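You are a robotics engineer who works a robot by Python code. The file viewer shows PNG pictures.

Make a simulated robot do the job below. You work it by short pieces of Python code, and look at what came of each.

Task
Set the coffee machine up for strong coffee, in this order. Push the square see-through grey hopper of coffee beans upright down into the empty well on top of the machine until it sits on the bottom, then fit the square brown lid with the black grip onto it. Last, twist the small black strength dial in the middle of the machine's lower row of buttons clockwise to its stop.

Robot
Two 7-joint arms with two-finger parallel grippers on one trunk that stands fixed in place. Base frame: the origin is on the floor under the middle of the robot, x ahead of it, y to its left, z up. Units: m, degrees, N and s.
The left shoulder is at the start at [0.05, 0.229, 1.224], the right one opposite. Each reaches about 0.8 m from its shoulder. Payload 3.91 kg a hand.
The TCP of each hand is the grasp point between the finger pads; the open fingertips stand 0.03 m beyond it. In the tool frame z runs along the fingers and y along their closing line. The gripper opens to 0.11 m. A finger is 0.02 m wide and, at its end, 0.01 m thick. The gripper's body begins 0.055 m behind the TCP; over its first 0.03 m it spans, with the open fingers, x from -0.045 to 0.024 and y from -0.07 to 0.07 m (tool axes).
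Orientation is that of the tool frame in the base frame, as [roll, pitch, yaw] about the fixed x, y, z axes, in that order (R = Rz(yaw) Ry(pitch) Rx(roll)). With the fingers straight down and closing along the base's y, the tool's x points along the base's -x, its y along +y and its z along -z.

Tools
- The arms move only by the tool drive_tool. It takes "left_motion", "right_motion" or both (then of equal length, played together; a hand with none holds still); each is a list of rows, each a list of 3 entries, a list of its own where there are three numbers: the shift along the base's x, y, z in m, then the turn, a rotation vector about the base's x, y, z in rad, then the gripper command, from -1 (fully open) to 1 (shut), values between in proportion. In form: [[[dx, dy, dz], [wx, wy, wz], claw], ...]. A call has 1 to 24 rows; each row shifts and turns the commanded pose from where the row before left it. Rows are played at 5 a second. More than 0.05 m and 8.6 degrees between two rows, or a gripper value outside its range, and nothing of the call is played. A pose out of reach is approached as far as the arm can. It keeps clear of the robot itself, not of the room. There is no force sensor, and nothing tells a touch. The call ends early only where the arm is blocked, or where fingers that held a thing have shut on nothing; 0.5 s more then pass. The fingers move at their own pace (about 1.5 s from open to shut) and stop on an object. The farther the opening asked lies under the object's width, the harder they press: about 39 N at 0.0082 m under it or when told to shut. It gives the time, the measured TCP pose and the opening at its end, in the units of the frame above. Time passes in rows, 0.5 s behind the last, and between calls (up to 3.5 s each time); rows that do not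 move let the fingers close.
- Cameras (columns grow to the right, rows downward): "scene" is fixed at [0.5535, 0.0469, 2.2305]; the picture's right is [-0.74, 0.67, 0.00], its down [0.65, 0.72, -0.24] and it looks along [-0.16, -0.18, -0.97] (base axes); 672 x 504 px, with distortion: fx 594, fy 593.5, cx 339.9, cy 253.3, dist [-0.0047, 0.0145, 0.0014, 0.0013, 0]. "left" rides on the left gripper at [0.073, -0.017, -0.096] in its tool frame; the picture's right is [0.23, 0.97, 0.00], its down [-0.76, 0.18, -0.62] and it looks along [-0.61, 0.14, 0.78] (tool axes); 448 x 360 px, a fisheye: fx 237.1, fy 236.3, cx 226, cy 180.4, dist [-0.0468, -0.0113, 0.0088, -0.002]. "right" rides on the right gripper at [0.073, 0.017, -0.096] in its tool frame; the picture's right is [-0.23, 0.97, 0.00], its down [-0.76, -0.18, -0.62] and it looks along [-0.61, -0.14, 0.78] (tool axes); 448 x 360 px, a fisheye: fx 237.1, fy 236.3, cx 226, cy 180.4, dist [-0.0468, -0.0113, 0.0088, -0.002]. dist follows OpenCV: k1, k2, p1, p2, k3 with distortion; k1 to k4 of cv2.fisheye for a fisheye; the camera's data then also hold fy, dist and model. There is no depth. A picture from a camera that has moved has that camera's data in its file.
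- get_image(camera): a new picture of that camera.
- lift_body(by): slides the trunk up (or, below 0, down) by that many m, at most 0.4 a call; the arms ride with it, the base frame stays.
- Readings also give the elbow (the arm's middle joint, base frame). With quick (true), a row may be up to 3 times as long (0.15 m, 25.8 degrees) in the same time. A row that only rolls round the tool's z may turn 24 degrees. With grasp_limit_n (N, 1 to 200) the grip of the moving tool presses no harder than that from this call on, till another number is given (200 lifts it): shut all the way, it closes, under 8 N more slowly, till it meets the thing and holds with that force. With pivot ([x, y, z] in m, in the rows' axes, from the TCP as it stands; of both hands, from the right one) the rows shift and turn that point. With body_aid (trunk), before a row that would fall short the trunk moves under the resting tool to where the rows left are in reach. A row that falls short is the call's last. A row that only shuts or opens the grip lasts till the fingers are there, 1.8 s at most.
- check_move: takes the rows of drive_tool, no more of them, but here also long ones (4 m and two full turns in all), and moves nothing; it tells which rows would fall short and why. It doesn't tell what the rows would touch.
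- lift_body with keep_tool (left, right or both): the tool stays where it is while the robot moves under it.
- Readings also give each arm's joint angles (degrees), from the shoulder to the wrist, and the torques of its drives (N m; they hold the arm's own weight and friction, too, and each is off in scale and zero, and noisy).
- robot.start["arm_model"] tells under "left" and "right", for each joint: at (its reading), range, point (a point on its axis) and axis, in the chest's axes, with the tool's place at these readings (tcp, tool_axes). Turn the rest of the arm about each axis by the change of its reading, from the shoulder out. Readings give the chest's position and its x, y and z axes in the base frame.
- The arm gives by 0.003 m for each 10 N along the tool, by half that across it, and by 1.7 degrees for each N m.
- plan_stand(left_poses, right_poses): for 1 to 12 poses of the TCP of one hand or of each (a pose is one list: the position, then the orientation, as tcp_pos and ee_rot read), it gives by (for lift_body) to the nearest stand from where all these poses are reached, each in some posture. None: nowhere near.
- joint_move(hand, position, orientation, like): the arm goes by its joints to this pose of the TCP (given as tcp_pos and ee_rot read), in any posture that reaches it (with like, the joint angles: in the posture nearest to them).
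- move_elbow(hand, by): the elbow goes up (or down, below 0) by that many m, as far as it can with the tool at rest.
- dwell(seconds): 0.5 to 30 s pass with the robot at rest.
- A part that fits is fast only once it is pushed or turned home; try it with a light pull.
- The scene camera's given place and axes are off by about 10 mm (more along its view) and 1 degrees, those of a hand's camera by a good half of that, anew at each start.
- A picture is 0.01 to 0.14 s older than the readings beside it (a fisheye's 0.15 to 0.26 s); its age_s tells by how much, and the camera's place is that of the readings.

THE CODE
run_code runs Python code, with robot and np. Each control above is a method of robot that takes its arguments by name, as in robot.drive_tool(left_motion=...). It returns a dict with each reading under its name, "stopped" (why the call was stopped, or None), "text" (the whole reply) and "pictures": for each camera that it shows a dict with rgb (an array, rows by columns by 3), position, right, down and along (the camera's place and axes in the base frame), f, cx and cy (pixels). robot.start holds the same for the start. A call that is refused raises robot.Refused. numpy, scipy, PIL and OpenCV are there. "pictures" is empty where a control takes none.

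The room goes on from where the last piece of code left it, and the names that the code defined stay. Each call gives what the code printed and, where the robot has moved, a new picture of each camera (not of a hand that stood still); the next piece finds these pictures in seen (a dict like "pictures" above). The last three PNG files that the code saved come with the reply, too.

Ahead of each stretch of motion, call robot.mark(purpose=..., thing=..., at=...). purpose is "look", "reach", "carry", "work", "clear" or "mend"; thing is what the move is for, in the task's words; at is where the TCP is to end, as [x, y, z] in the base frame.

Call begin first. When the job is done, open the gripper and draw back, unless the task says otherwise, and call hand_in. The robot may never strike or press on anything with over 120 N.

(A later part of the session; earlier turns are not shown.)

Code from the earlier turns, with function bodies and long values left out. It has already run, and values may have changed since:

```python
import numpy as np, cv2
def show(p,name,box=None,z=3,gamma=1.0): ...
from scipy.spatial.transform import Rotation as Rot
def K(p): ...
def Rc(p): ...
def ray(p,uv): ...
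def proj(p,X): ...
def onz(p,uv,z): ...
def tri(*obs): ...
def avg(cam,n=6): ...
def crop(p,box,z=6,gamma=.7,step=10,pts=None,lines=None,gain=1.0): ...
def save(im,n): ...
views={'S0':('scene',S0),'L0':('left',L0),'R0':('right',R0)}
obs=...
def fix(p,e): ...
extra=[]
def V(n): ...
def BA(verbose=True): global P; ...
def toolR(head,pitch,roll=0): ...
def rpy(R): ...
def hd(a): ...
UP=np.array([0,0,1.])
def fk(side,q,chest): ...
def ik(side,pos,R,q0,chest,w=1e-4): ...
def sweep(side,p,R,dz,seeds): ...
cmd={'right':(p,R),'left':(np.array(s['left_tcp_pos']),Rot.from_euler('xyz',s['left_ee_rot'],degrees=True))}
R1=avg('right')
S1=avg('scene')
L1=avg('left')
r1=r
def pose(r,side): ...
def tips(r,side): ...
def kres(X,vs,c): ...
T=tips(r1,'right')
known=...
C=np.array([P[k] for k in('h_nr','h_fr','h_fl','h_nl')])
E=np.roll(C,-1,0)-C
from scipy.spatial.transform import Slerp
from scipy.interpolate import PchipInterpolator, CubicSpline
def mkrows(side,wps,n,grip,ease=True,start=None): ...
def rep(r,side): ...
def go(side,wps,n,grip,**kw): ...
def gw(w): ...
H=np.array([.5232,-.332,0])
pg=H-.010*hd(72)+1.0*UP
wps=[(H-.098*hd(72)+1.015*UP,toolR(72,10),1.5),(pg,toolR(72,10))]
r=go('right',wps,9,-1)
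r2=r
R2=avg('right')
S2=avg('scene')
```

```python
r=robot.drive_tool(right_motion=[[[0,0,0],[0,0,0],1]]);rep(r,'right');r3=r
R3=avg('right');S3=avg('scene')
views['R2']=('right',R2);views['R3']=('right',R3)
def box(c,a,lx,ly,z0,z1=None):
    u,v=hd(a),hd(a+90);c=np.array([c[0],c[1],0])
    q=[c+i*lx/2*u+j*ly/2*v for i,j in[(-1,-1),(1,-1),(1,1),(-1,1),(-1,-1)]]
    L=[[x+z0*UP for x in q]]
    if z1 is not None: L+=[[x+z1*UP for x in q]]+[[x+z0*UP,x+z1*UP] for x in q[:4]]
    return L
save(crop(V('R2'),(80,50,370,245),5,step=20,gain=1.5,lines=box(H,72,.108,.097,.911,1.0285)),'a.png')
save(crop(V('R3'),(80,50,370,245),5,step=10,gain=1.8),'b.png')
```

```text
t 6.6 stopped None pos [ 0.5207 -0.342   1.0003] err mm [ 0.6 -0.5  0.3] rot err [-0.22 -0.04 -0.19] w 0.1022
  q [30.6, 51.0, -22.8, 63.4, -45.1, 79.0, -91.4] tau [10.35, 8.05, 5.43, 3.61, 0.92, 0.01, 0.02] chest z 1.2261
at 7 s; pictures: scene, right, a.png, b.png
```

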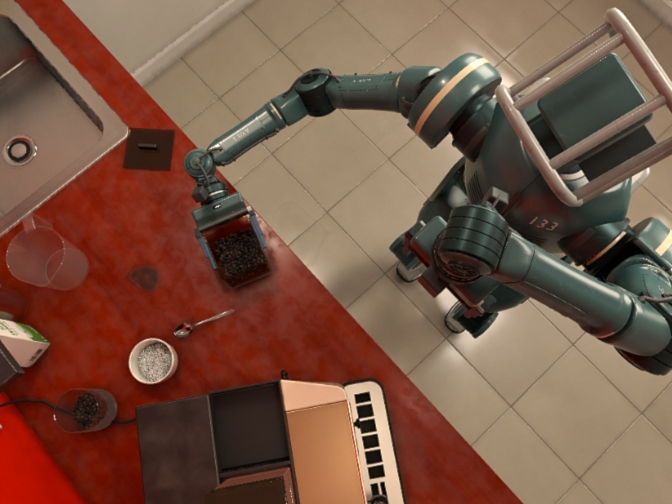

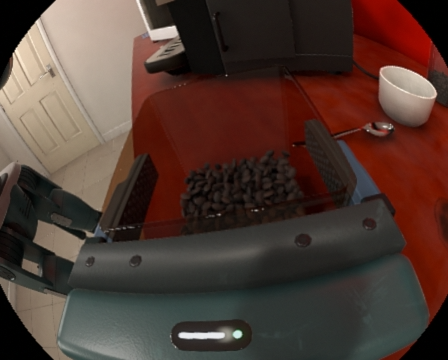

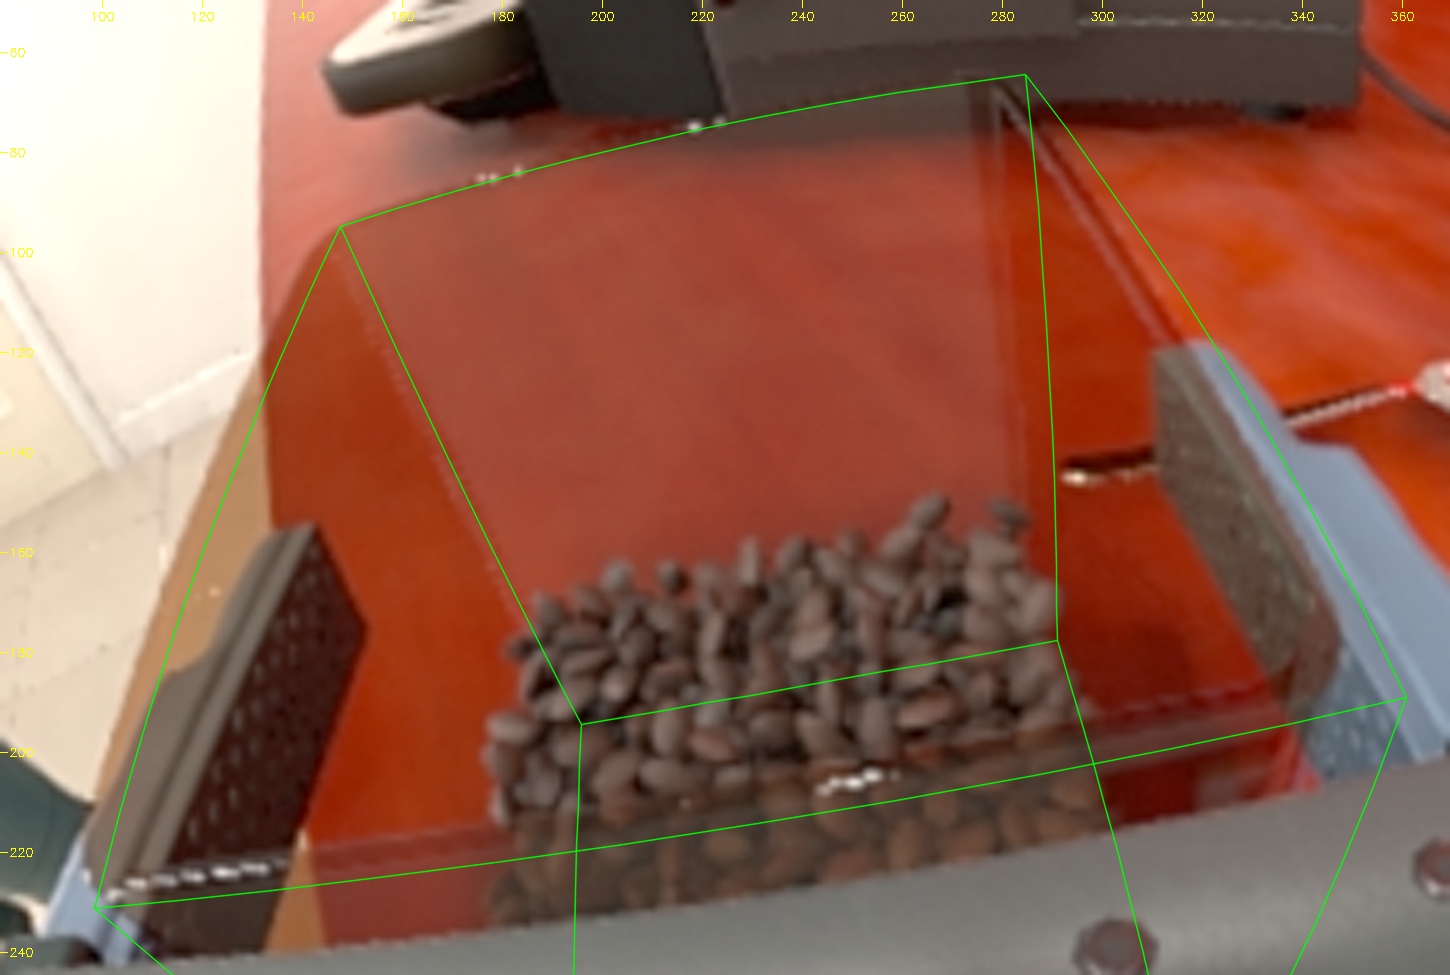

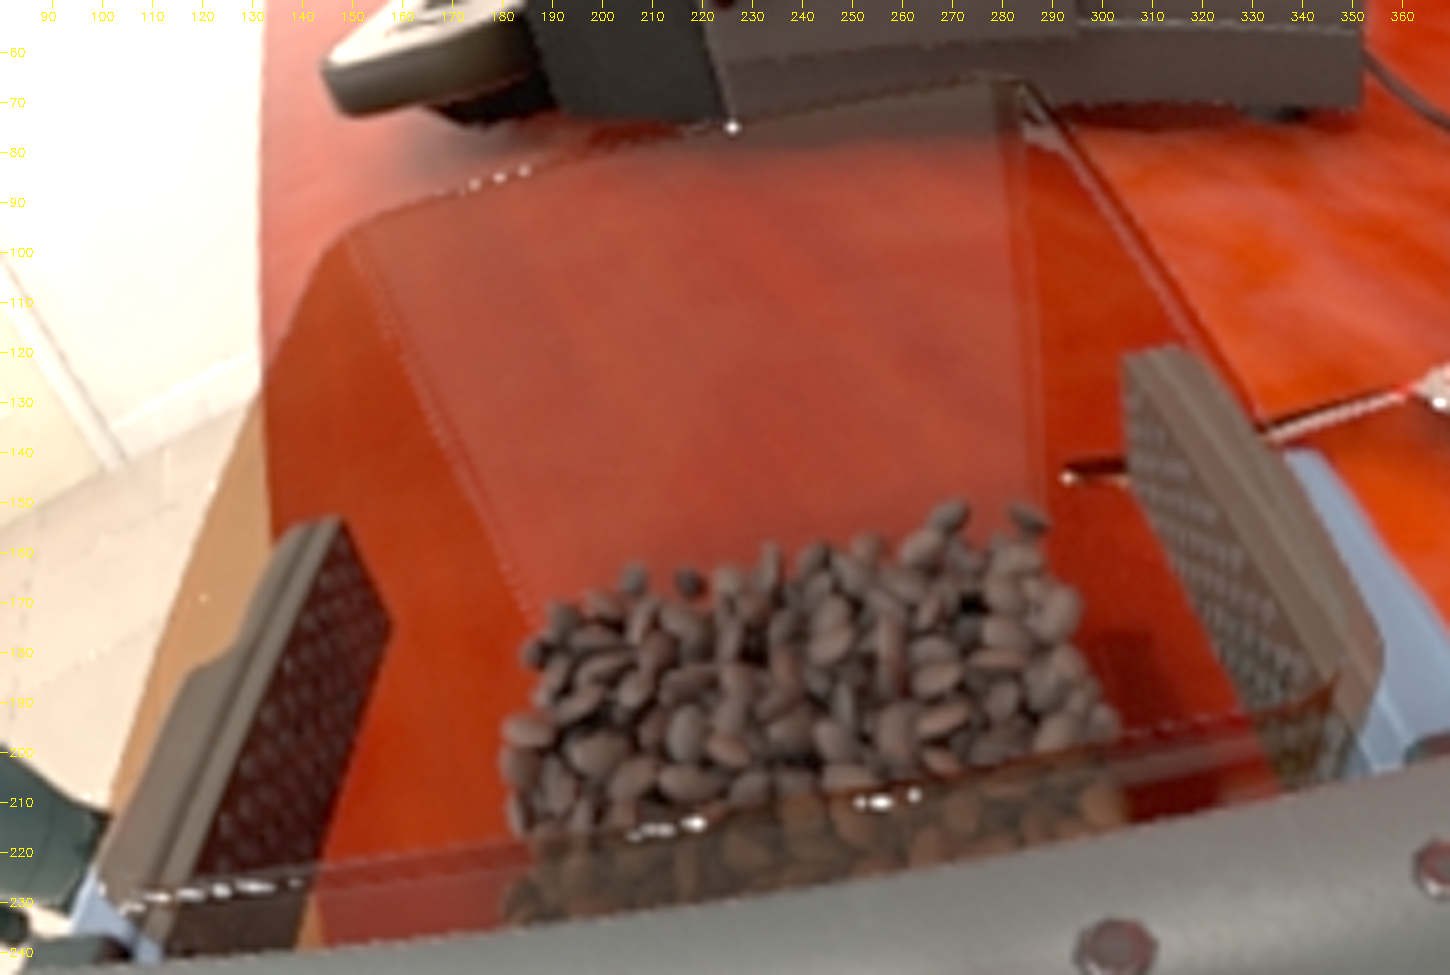

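```python
Wc=np.array([.695,-.019,0])
wps=[(pg+np.array([0,0,.05]),toolR(72,10)),(Wc-.215*hd(57.5)+1.40*UP,toolR(57.5,10))]
rows=mkrows('right',wps,15,1)
t=robot.check_move(right_motion=rows+[[(.205*hd(57.5)).tolist(),[0,0,0],1],[[0,0,-.08],[0,0,0],1]])['text'];print(t)
if t.startswith('every'):
    robot.mark(purpose='carry',thing='hopper of coffee beans',at=(Wc-.01*hd(57.5)+1.335*UP).tolist())
    r=go('right',wps,15,1);r4=r
    R4=avg('right');S4=avg('scene');L4=avg('left')
    save(crop(R4,(80,0,370,245),5,gain=1.8),'a.png')
```

```text
every row is in reach
t 10.0 stopped None pos [ 0.5798 -0.2007  1.3998] err mm [ 0.3 -0.4 -0.2] rot err [-0.04 -0.06  0.11] w 0.1022
  q [85.6, 44.5, -39.4, 79.3, -70.9, 62.0, -24.1] tau [14.9, 1.05, 6.87, 1.99, 0.57, -1.47, 0.01] chest z 1.2262
at 10 s; pictures: scene, right, a.png
```

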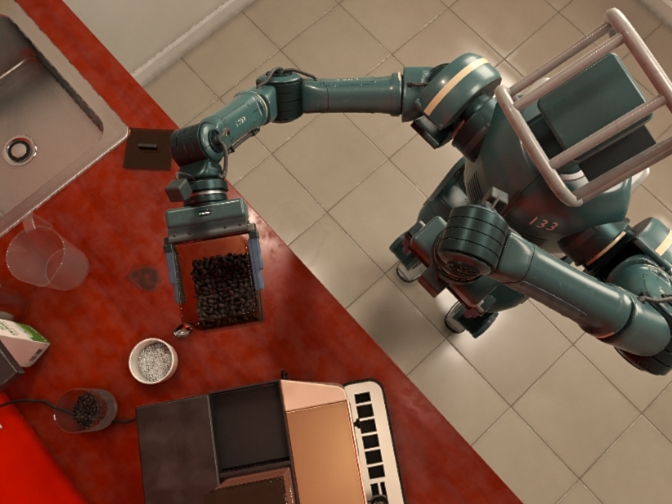

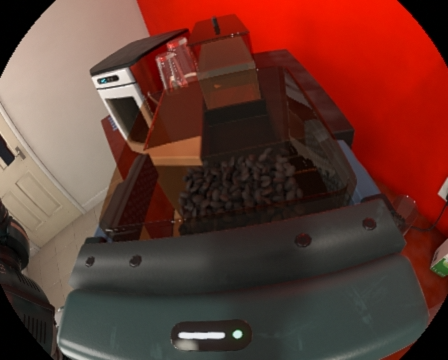

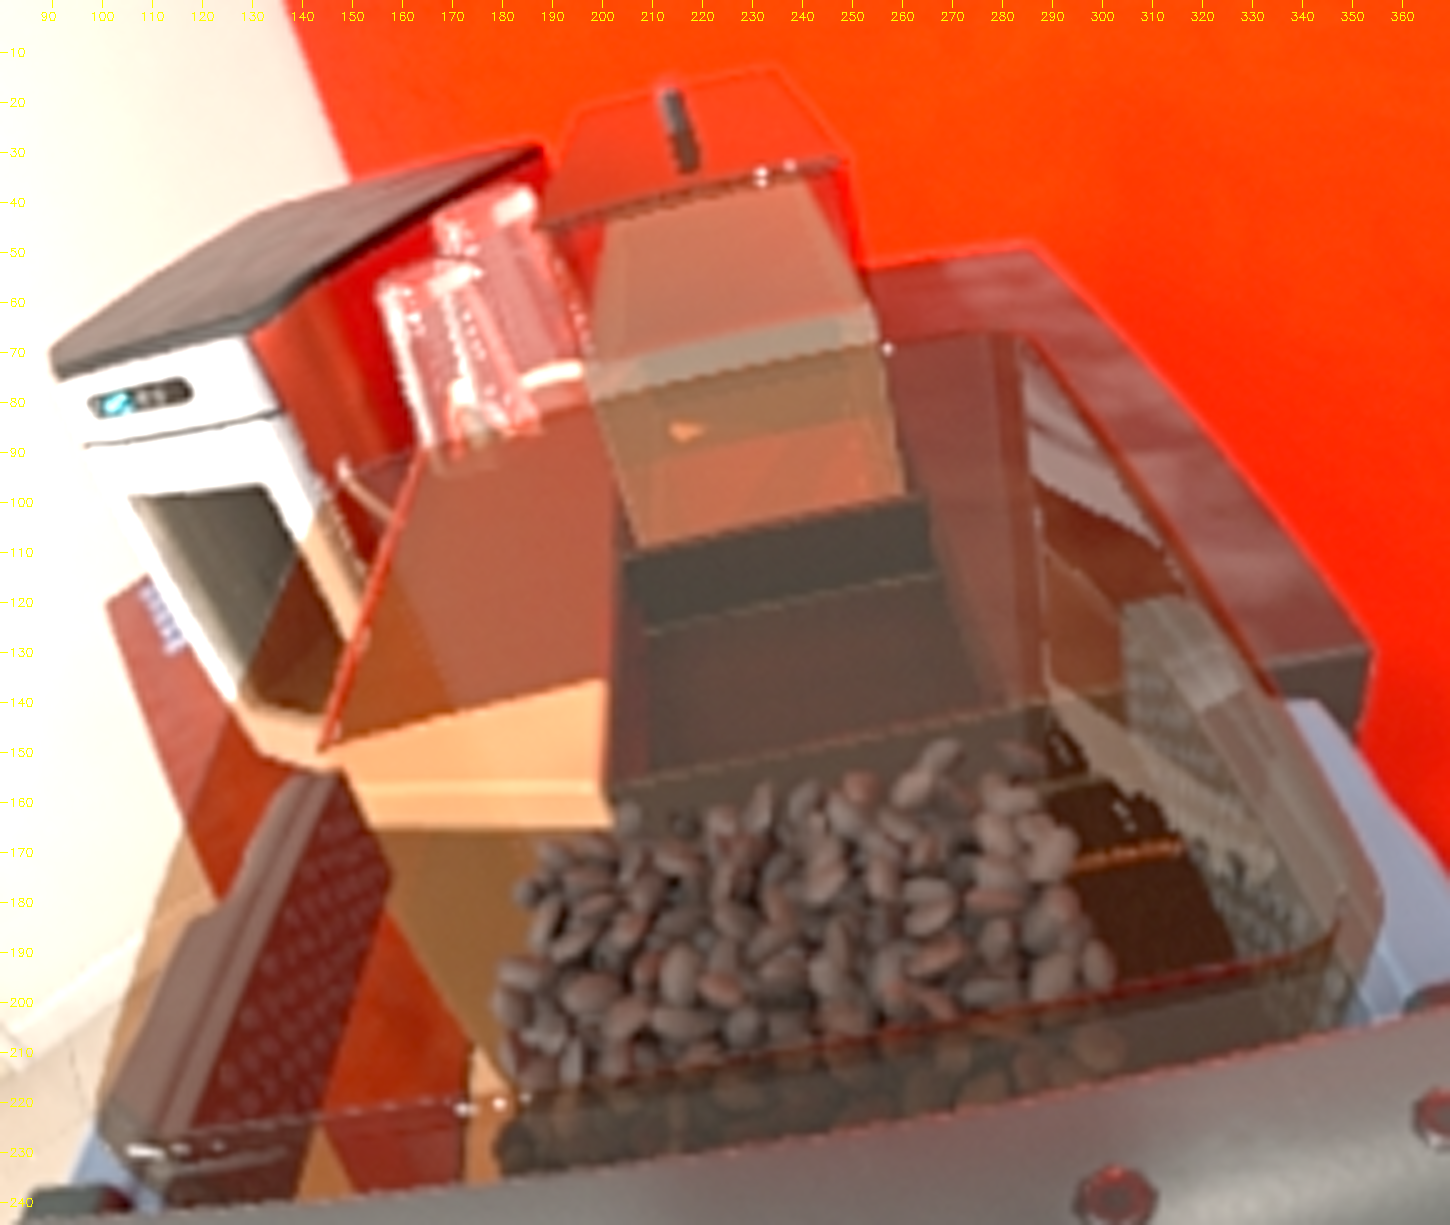

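```python
R4=avg('right',16)
views['R4']=('right',R4);views['S4']=('scene',S4);views['L4']=('left',L4)
save(crop(R4,(185,85,305,175),11,gain=3.5,gamma=1),'a.png')
save(crop(S4,(155,215,285,345),9,gain=1.5,pts=proj(V('S4'),tips(r4,'right'))),'b.png')
save(crop(L4,(0,100,200,300),5,gain=1.2,pts=proj(V('L4'),tips(r4,'right'))),'c.png')
```

```text
at 10 s; pictures: a.png, b.png, c.png
```

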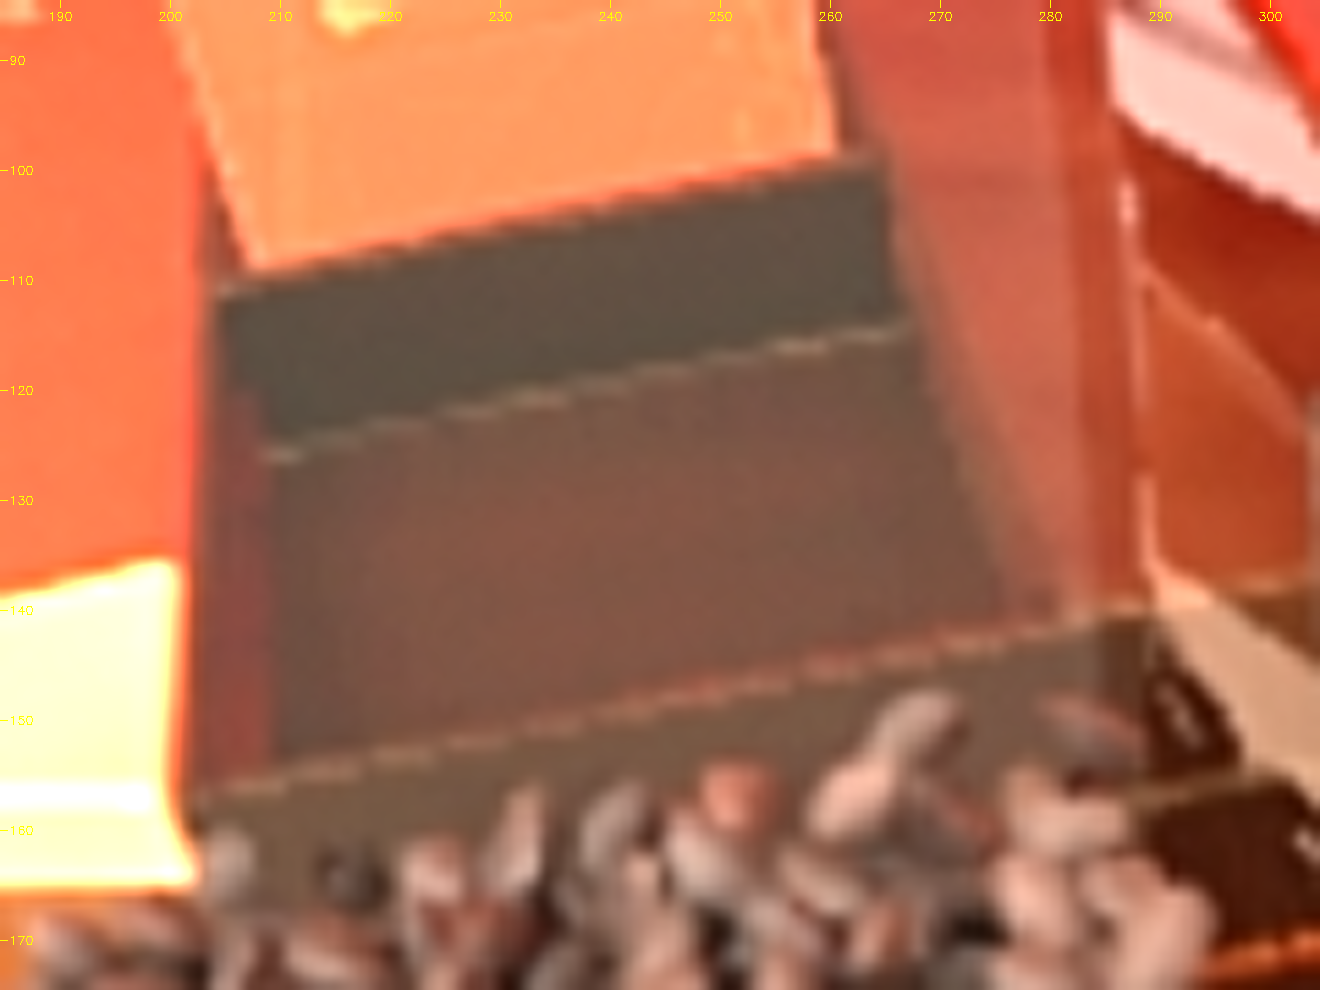

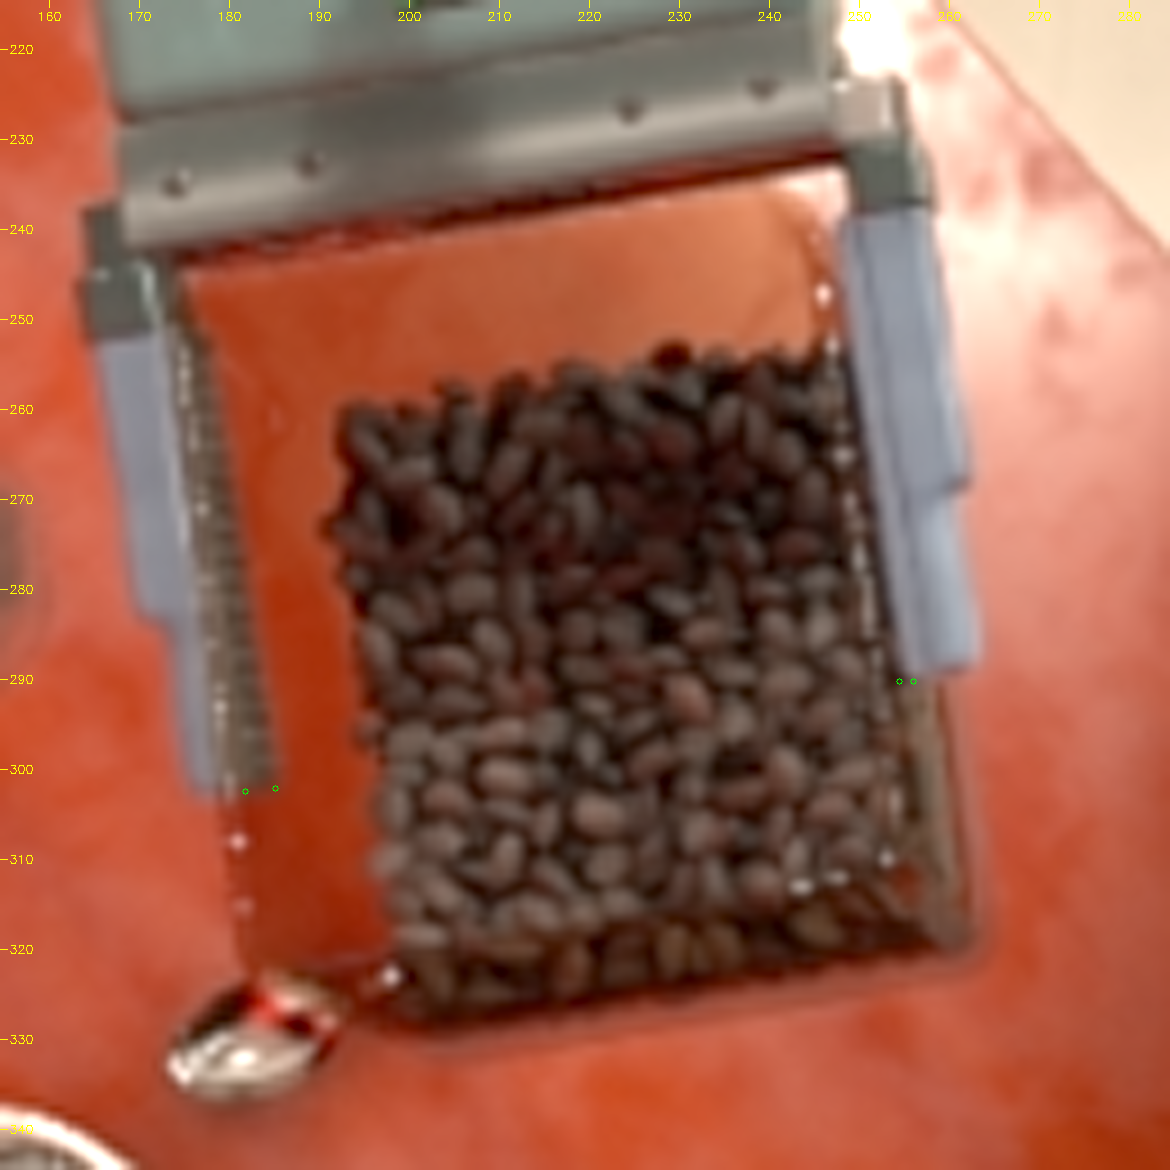

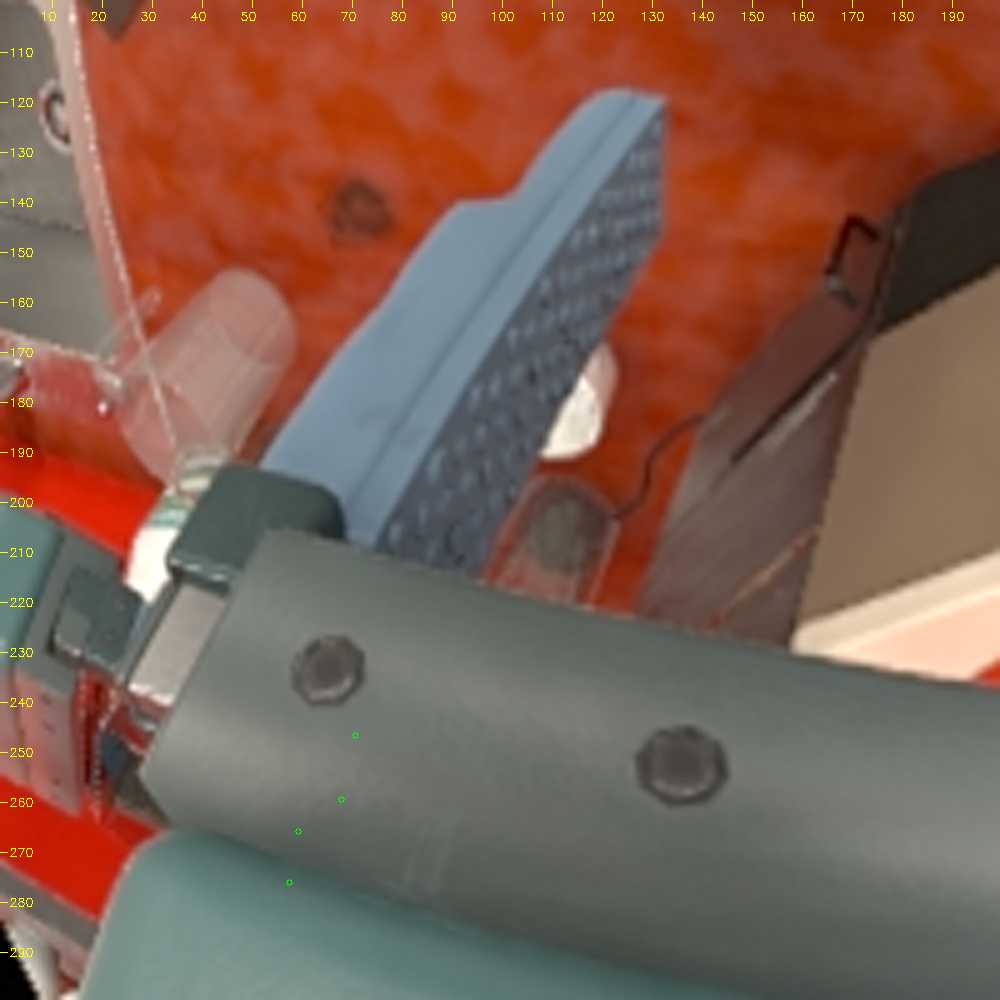

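```python
def intool(p,r,side):
    t,R=pose(r,side);q=dict(p);Ri=R.inv()
    q['position']=Ri.apply(p['position']-t)
    for k in('right','down','along'): q[k]=Ri.apply(p[k])
    return q
views['tS1']=('scene',intool(S1,r1,'right'));views['tS2']=('scene',intool(S2,r2,'right'));views['tS4']=('scene',intool(S4,r4,'right'))
views['tR']=('right',intool(R4,r4,'right'));views['tL']=('left',intool(L4,r4,'left'))
print(views['tR'][1]['position'],intool(R1,r1,'right')['position'],intool(R2,r2,'right')['position'],views['tL'][1]['position'])
obs['sc1']={'tR':(89.7,260.8),'tL':(65.2,233.3),'tS1':(220.7,155.8),'tS4':(239.3,224.3)}
obs['sc2']={'tR':(135.2,260.2),'tL':(135.8,252.7),'tS1':(211.6,159.7),'tS4':(224.5,226.8)}
obs['sc3']={'tR':(302.8,239.8),'tL':(321.5,272),'tS1':(189.4,168.8),'tS4':(188.8,232.8)}
obs['sc4']={'tR':(369,223.2),'tL':(368.3,269.5),'tS1':(180.2,172.3),'tS4':(173.9,235.2)}
T=tips(r4,'right')
known+=[('S4',T[0],np.array((254.3,290.2)),.7),('S4',T[3],np.array((186,302)),.7)]
obs['plate']['R4']=(143.8,149.5)
obs['m_back']={'R4':(353.5,129.7),'S4':(135.3,406.3)}
obs['w_nl']={'R4':(201.5,157.5),'S4':(279.5,378.5)}
obs['w_nr']={'R4':(283,141),'S4':(208,392)}
obs['w_fl']={'R4':(204,111.5),'S4':(289.3,460)}
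obs['w_fr']={'R4':(264,99),'S4':(218.5,473.3)}
obs['plate2']={'R4':(201,135),'S4':(285.5,412.5)}
for k in ['h_fr','h_fl','h_nr','h_nl','h_nlb','h_nrb']: obs.pop(k)
BA()
```

```text
[ 0.0718  0.0174 -0.0949] [ 0.0737  0.0184 -0.0957] [ 0.0721  0.017  -0.0958] [ 0.0716 -0.0187 -0.0949]
scene [-0.0075  0.0003  0.0065] [ 0.3653  0.149  -0.4605] sd [0.0014 0.0015 0.0028] [0.0825 0.0713 0.096 ]
left [ 0.0038 -0.0004  0.0022] [ 0.3049 -0.1778 -0.2853] sd [0.0005 0.0006 0.0008] [0.148  0.0967 0.1429]
right [-0.0029  0.0012 -0.0051] [ 0.2042 -0.7361 -0.2145] sd [0.0005 0.0006 0.0008] [0.1017 0.0699 0.1514]
stain [ 0.7166 -0.4495  0.9096] sd [1.3 0.8 1.3] {'S0': [-0.4, -0.0], 'R0': [-0.2, -0.4], 'L0': [-0.2, 0.6], 'R1': [-0.5, 0.0]}
lid_a [ 0.4409 -0.6845  0.9182] sd [1.2 3.2 4.8] {'S0': [-0.1, 0.1], 'R0': [0.2, -0.5], 'L0': [-0.5, 0.1]}
lid_b [ 0.5124 -0.6114  0.9178] sd [1.3 2.7 4.2] {'S0': [-0.2, -0.3], 'R0': [0.7, 0.1], 'L0': [0.1, -0.3]}
lid_c [ 0.5916 -0.6897  0.9181] sd [1.4 3.5 5. ] {'S0': [0.0, -0.1], 'L0': [0.2, 0.1]}
lid_d [ 0.5185 -0.7646  0.9178] sd [1.3 3.4 4.4] {'S0': [-0.0, -0.1], 'R0': [0.1, -0.0], 'L0': [0.1, 0.0]}
plate [0.5587 0.0496 1.2828] sd [0.7 0.9 1.1] {'S0': [0.2, -0.4], 'L0': [0.2, 0.1], 'R0': [0.1, 0.1], 'R4': [0.5, -0.1]}
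slot1a [0.5143 0.0716 0.9783] sd [1.2 1.2 3.2] {'S0': [-0.0, -0.1], 'L0': [0.2, -0.0], 'R0': [-0.1, 0.2]}
slot1b [0.5397 0.0564 0.9755] sd [1.3 1.2 3.3] {'S0': [0.6, 0.2], 'L0': [-0.3, 0.0], 'R0': [-0.4, 0.4]}
slot6a [0.6034 0.212  0.9739] sd [1.4 1.8 3.6] {'S0': [-0.3, 0.0], 'L0': [0.1, -0.3], 'R0': [0.4, -0.0]}
slot6b [0.6281 0.1961 0.977 ] sd [1.4 1.8 3.5] {'S0': [0.3, 0.1], 'L0': [-0.4, 0.1], 'R0': [-0.1, -0.0]}
disp_a [0.5585 0.0554 1.2068] sd [2.4 1.4 2.7] {'L0': [-0.0, 0.2], 'R0': [-0.0, -0.2]}
disp_c [0.6014 0.1256 1.2435] sd [3.2 2.1 2.9] {'L0': [-0.0, 0.0], 'R0': [-0.0, -0.0]}
panel_c [0.5551 0.0466 1.0887] sd [2.6 1.5 3.7] {'L0': [0.1, -0.2], 'R0': [-0.0, 0.3]}
dial [0.5733 0.0941 1.1316] sd [1.1 1.2 2.2] {'S0': [-0.4, -0.1], 'L0': [0.3, 0.0], 'R0': [0.2, -0.2]}
sc1 [ 0.022  -0.0458 -0.0635] sd [0.8 0.6 0.6] {'tR': [-0.1, 0.3], 'tL': [0.1, -0.2], 'tS1': [0.2, 0.3], 'tS4': [-0.2, 0.0]}
sc2 [ 0.0221 -0.0252 -0.0637] sd [0.8 0.5 0.6] {'tR': [-0.0, 0.4], 'tL': [0.1, -0.3], 'tS1': [0.2, 0.1], 'tS4': [-0.1, -0.1]}
sc3 [ 0.0222  0.0244 -0.0639] sd [0.8 0.5 0.6] {'tR': [0.1, -0.2], 'tL': [-0.1, 0.1], 'tS1': [0.4, -0.0], 'tS4': [0.0, -0.3]}
sc4 [ 0.0219  0.045  -0.0636] sd [0.9 0.6 0.7] {'tR': [-0.0, -0.3], 'tL': [0.1, 0.5], 'tS1': [0.6, 0.4], 'tS4': [0.2, 0.0]}
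m_back [ 0.8061 -0.1606  1.28  ] sd [1.3 0.8 1.3] {'R4': [0.7, -0.1], 'S4': [0.6, 0.1]}
w_nl [ 0.6155 -0.0435  1.2811] sd [0.8 1.  1.3] {'R4': [-0.5, 0.3], 'S4': [-0.6, 0.3]}
w_nr [ 0.7107 -0.1029  1.2819] sd [1.  0.8 1.3] {'R4': [-0.7, 0.2], 'S4': [-0.8, 0.1]}
w_fl [0.6821 0.0577 1.2804] sd [0.9 1.2 1.4] {'R4': [0.2, -0.1], 'S4': [0.2, -0.1]}
w_fr [0.7732 0.0006 1.2807] sd [1.1 1.  1.4] {'R4': [0.4, -0.2], 'S4': [0.4, -0.0]}
plate2 [0.6416 0.0014 1.2809] sd [0.8 1.  1.3] {'R4': [-0.3, 0.2], 'S4': [-0.3, 0.2]}
at 10 s; pictures: none, as the robot has not moved
```

```python
A=57.5
def mc(X,o=Wc): 
    X=np.array(X).reshape(-1,3)-o;return np.round(np.c_[X@hd(A),X@hd(A+90),X[:,2]]*1e3,1)
print('S inner',mc(onz(V('S4'),[(209.3,394),(278.3,381.3),(288.8,459.8),(218.8,473.3)],1.281)))
print('S outer',mc(onz(V('S4'),[(135.3,406.3),(208,392),(279.5,378.5)],1.281)))
print('S back edge',mc(onz(V('S4'),[(208.5,396),(218.8,483),(135.3,406.3),(144,502)],1.281)))
print('R',mc(onz(V('R4'),[(282,140),(202.5,156),(204.3,111.5),(264,99)],1.281)))
for z in (1.245,1.25,1.255): print(z,mc(onz(V('R4'),[(209,126.3),(267,114.3)],z)),mc(onz(V('S4'),[(222,468.3),(288,455.8),(213,396)],z)))
print('other lid');
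for z in (1.36,1.37,1.38): print(z,mc(onz(V('R4'),[(186.5,45),(249,31),(234.5,12.3),(195,21)],z)),mc(onz(V('S4'),[(203.5,494),(283,476)],z)))
p4=cmd['right'][0]
print('hopper top in R4',mc(onz(V('R4'),[(220,76),(260,68.5),(132,125),(110,184),(310,104),(335,140),(180,226),(300,205)],1.4285),p4*[1,1,0]))
print('hopper top in S4',mc(onz(V('S4'),[(174,255),(180,308),(247,247),(255,303),(197,322),(246,313)],1.4285),p4*[1,1,0]))
print('hopper bottom in S4',mc(onz(V('S4'),[(205,332),(258,323),(264,316),(261,295)],1.311),p4*[1,1,0]))
Hb=box(p4+.010*hd(A),A,.110,.103,1.311,1.4285);Wb=box(Wc+np.array([.001,-.002,0]),A,.117,.108,1.281,1.25)
save(crop(V('R4'),(80,50,370,245),5,step=20,gain=2,lines=Hb+Wb),'a.png')
save(crop(V('S4'),(155,215,305,490),5,gain=1.5,lines=Hb+Wb),'b.png')
a=crop(R3,(80,50,370,245),5,gain=2.5);b=crop(R4,(80,50,370,245),5,gain=2.5)
save(np.dstack([a[...,1],b[...,1],b[...,1]]),'c.png')
```

```text
S inner [[ -58.9  -55.6 1281. ]
 [ -59.8   52.5 1281. ]
 [  57.4   51.1 1281. ]
 [  58.6  -55.5 1281. ]]
S outer [[ -60.1 -170.5 1281. ]
 [ -62.3  -57.3 1281. ]
 [ -63.7   55.  1281. ]]
S back edge [[ -56.2  -57.2 1281. ]
 [  72.2  -57.2 1281. ]
 [ -60.1 -170.5 1281. ]
 [  79.6 -170.2 1281. ]]
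R [[ -58.7  -58.6 1281. ]
 [ -60.3   51.8 1281. ]
 [  56.3   51.7 1281. ]
 [  57.8  -54.5 1281. ]]
1.245 [[  59.9   52.9 1245. ]
 [  61.7  -56.3 1245. ]] [[  55.2  -57.4 1245. ]
 [  54.3   47.1 1245. ]
 [ -56.2  -57.9 1245. ]]
1.25 [[  52.6   51.5 1250. ]
 [  54.3  -55.5 1250. ]] [[  54.8  -56.3 1250. ]
 [  54.    47.6 1250. ]
 [ -56.   -56.9 1250. ]]
1.255 [[  45.3   50.1 1255. ]
 [  46.9  -54.6 1255. ]] [[  54.4  -55.3 1255. ]
 [  53.6   48.1 1255. ]
 [ -55.8  -55.8 1255. ]]
other lid
1.36 [[ 266.9   81.1 1360. ]
 [ 269.6  -71.1 1360. ]
 [ 692.7  -71.7 1360. ]
 [ 692.7   90.2 1360. ]] [[  74.7  -62.4 1360. ]
 [  70.2   48.1 1360. ]]
1.37 [[ 223.5   73.7 1370. ]
 [ 226.   -66.8 1370. ]
 [ 616.7  -67.4 1370. ]
 [ 616.7   82.1 1370. ]] [[  73.5  -60.  1370. ]
 [  69.1   49.3 1370. ]]
1.38 [[ 180.    66.3 1380. ]
 [ 182.4  -62.6 1380. ]
 [ 540.7  -63.1 1380. ]
 [ 540.6   74.  1380. ]] [[  72.4  -57.5 1380. ]
 [  68.    50.4 1380. ]]
hopper top in R4 [[  63.3   -5.2 1428.5]
 [  63.1  -32.4 1428.5]
 [  27.6   49.7 1428.5]
 [ -18.8   49.3 1428.5]
 [   9.5  -48.2 1428.5]
 [ -18.8  -49.6 1428.5]
 [ -45.7   11.7 1428.5]
 [ -45.3  -27.4 1428.5]]
hopper top in S4 [[ -32.   -49.6 1428.5]
 [  42.7  -49.4 1428.5]
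 [ -26.    51.3 1428.5]
 [  53.3   51.5 1428.5]
 [  65.4  -28.9 1428.5]
 [  64.6   37.6 1428.5]]
hopper bottom in S4 [[  64.1  -44.6 1311. ]
 [  64.3   37.6 1311. ]
 [  55.2   48.2 1311. ]
 [  21.9   48.2 1311. ]]
at 10 s; pictures: a.png, b.png, c.png
```

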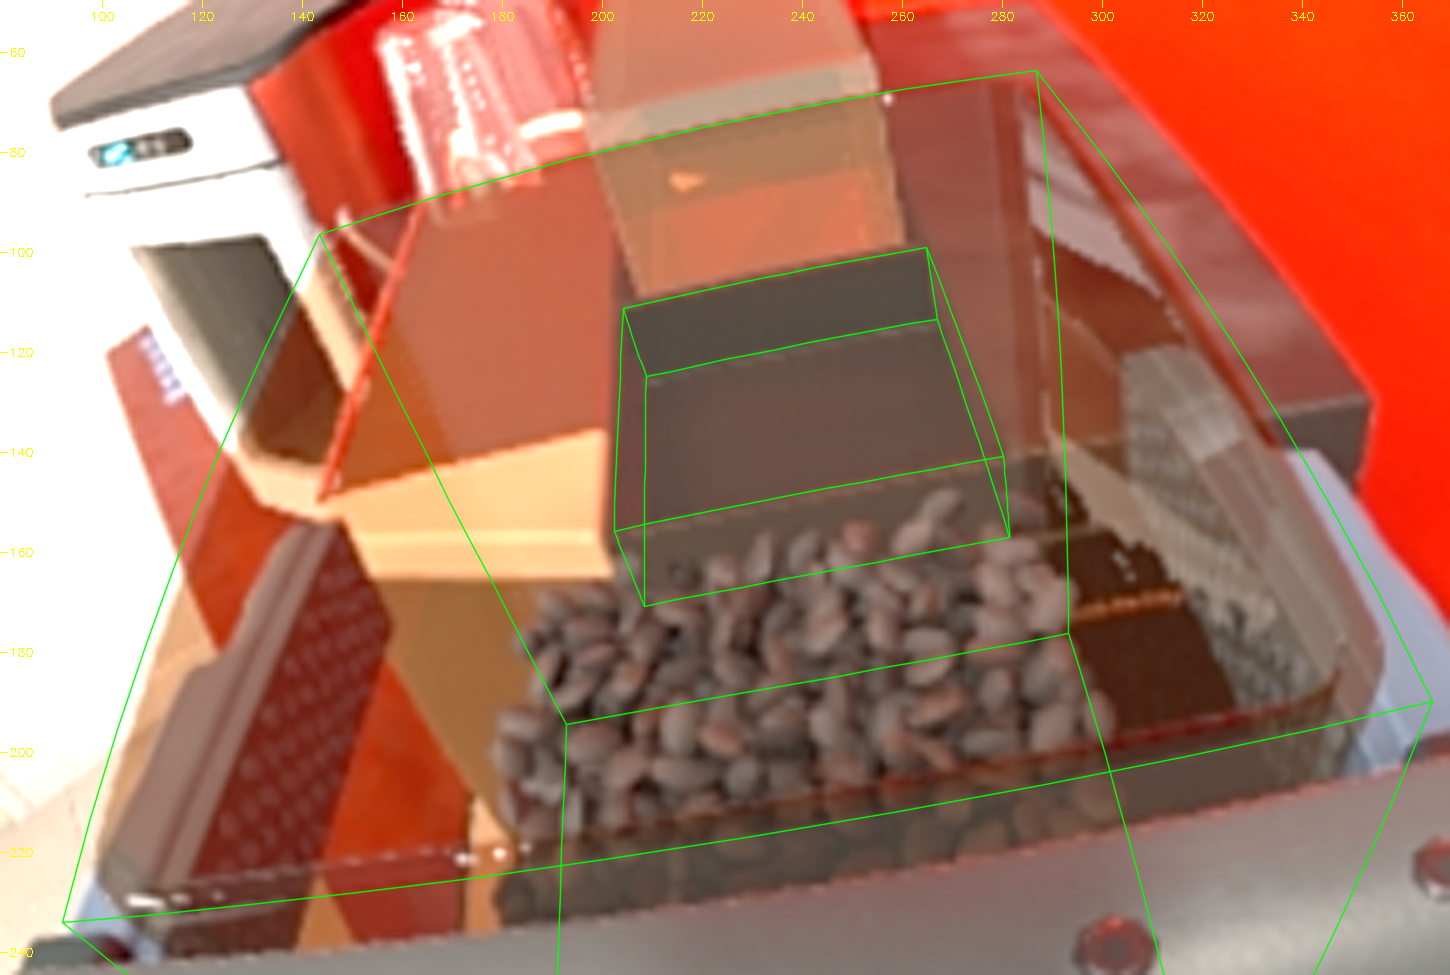

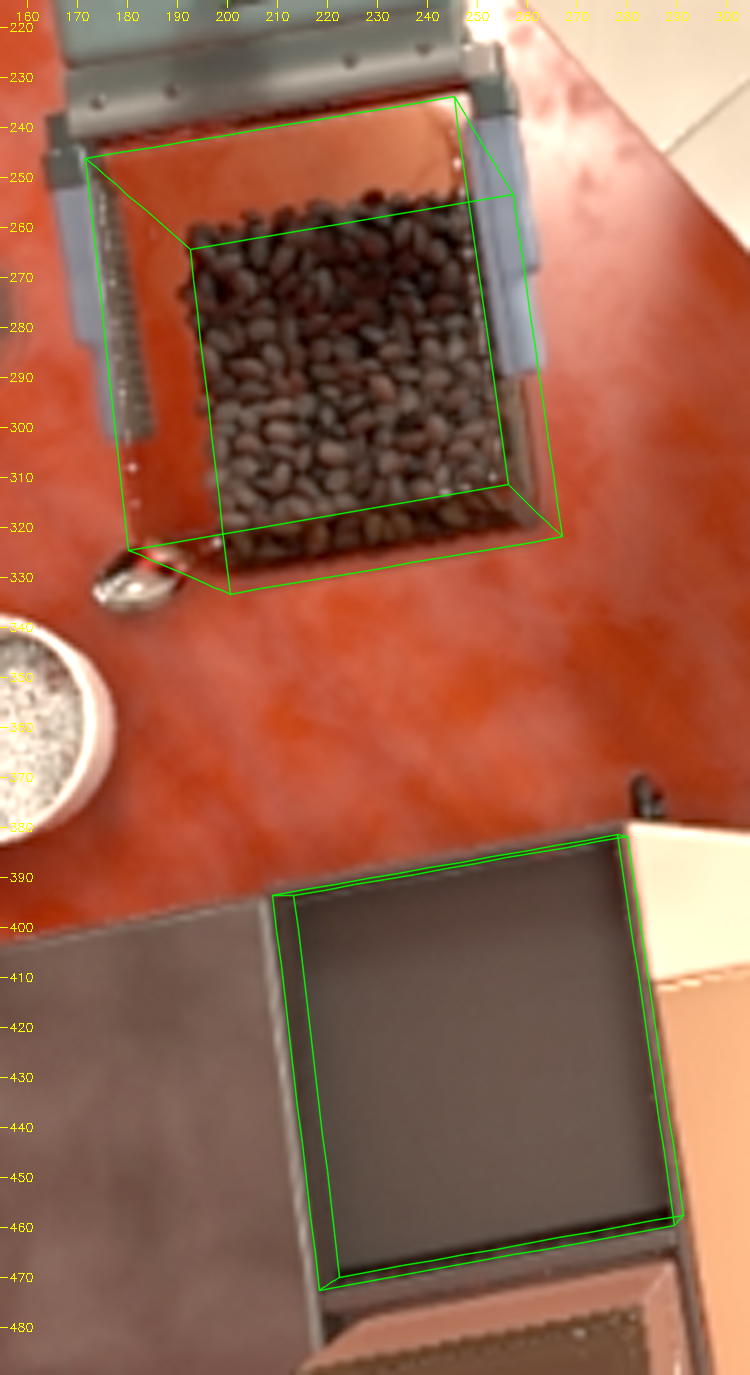

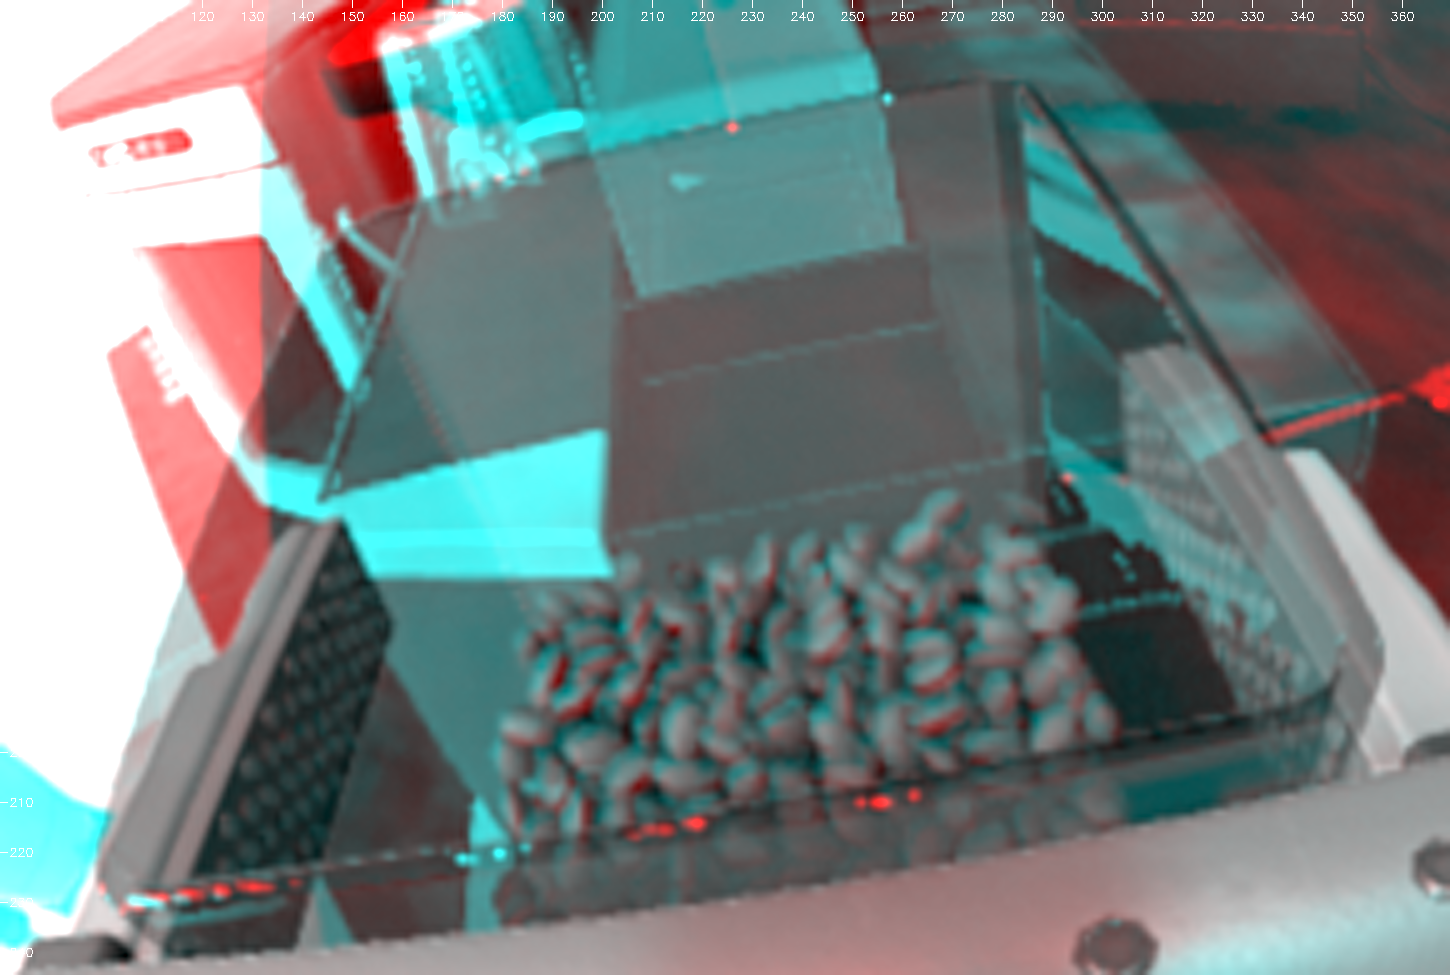

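```python
W=Wc-.0009*hd(A)-.0022*hd(A+90)
pt=W-.0095*hd(A)
r=go('right',[(pt-.008*hd(A)+1.393*UP,toolR(A,10)),(pt+1.376*UP,toolR(A,10),2.5)],11,1);r5=r
R5=avg('right');S5=avg('scene');views['R5']=('right',R5);views['S5']=('scene',S5)
Hb=box(W,A,.111,.102,1.376-.089,1.376+.0285);Wb=box(W,A,.117,.1073,1.281)
save(crop(V('R5'),(80,0,370,245),5,step=20,gain=2,lines=Wb),'a.png')
save(np.hstack([crop(V('S5'),(180,360,305,500),6,gain=2),crop(V('S5'),(180,360,305,500),6,gain=2,lines=Hb)]),'b.png')
```

```text
t 13.2 stopped None pos [ 0.6911 -0.0295  1.3761] err mm [-0.2 -0.5  0.1] rot err [ 0.11 -0.21  0.11] w 0.1022
  q [93.2, 13.8, -48.1, 48.4, -79.5, 51.7, -33.1] tau [19.33, -0.24, 5.38, 3.23, 0.58, -1.26, 0.04] chest z 1.2262
at 13 s; pictures: scene, right, a.png, b.png
```

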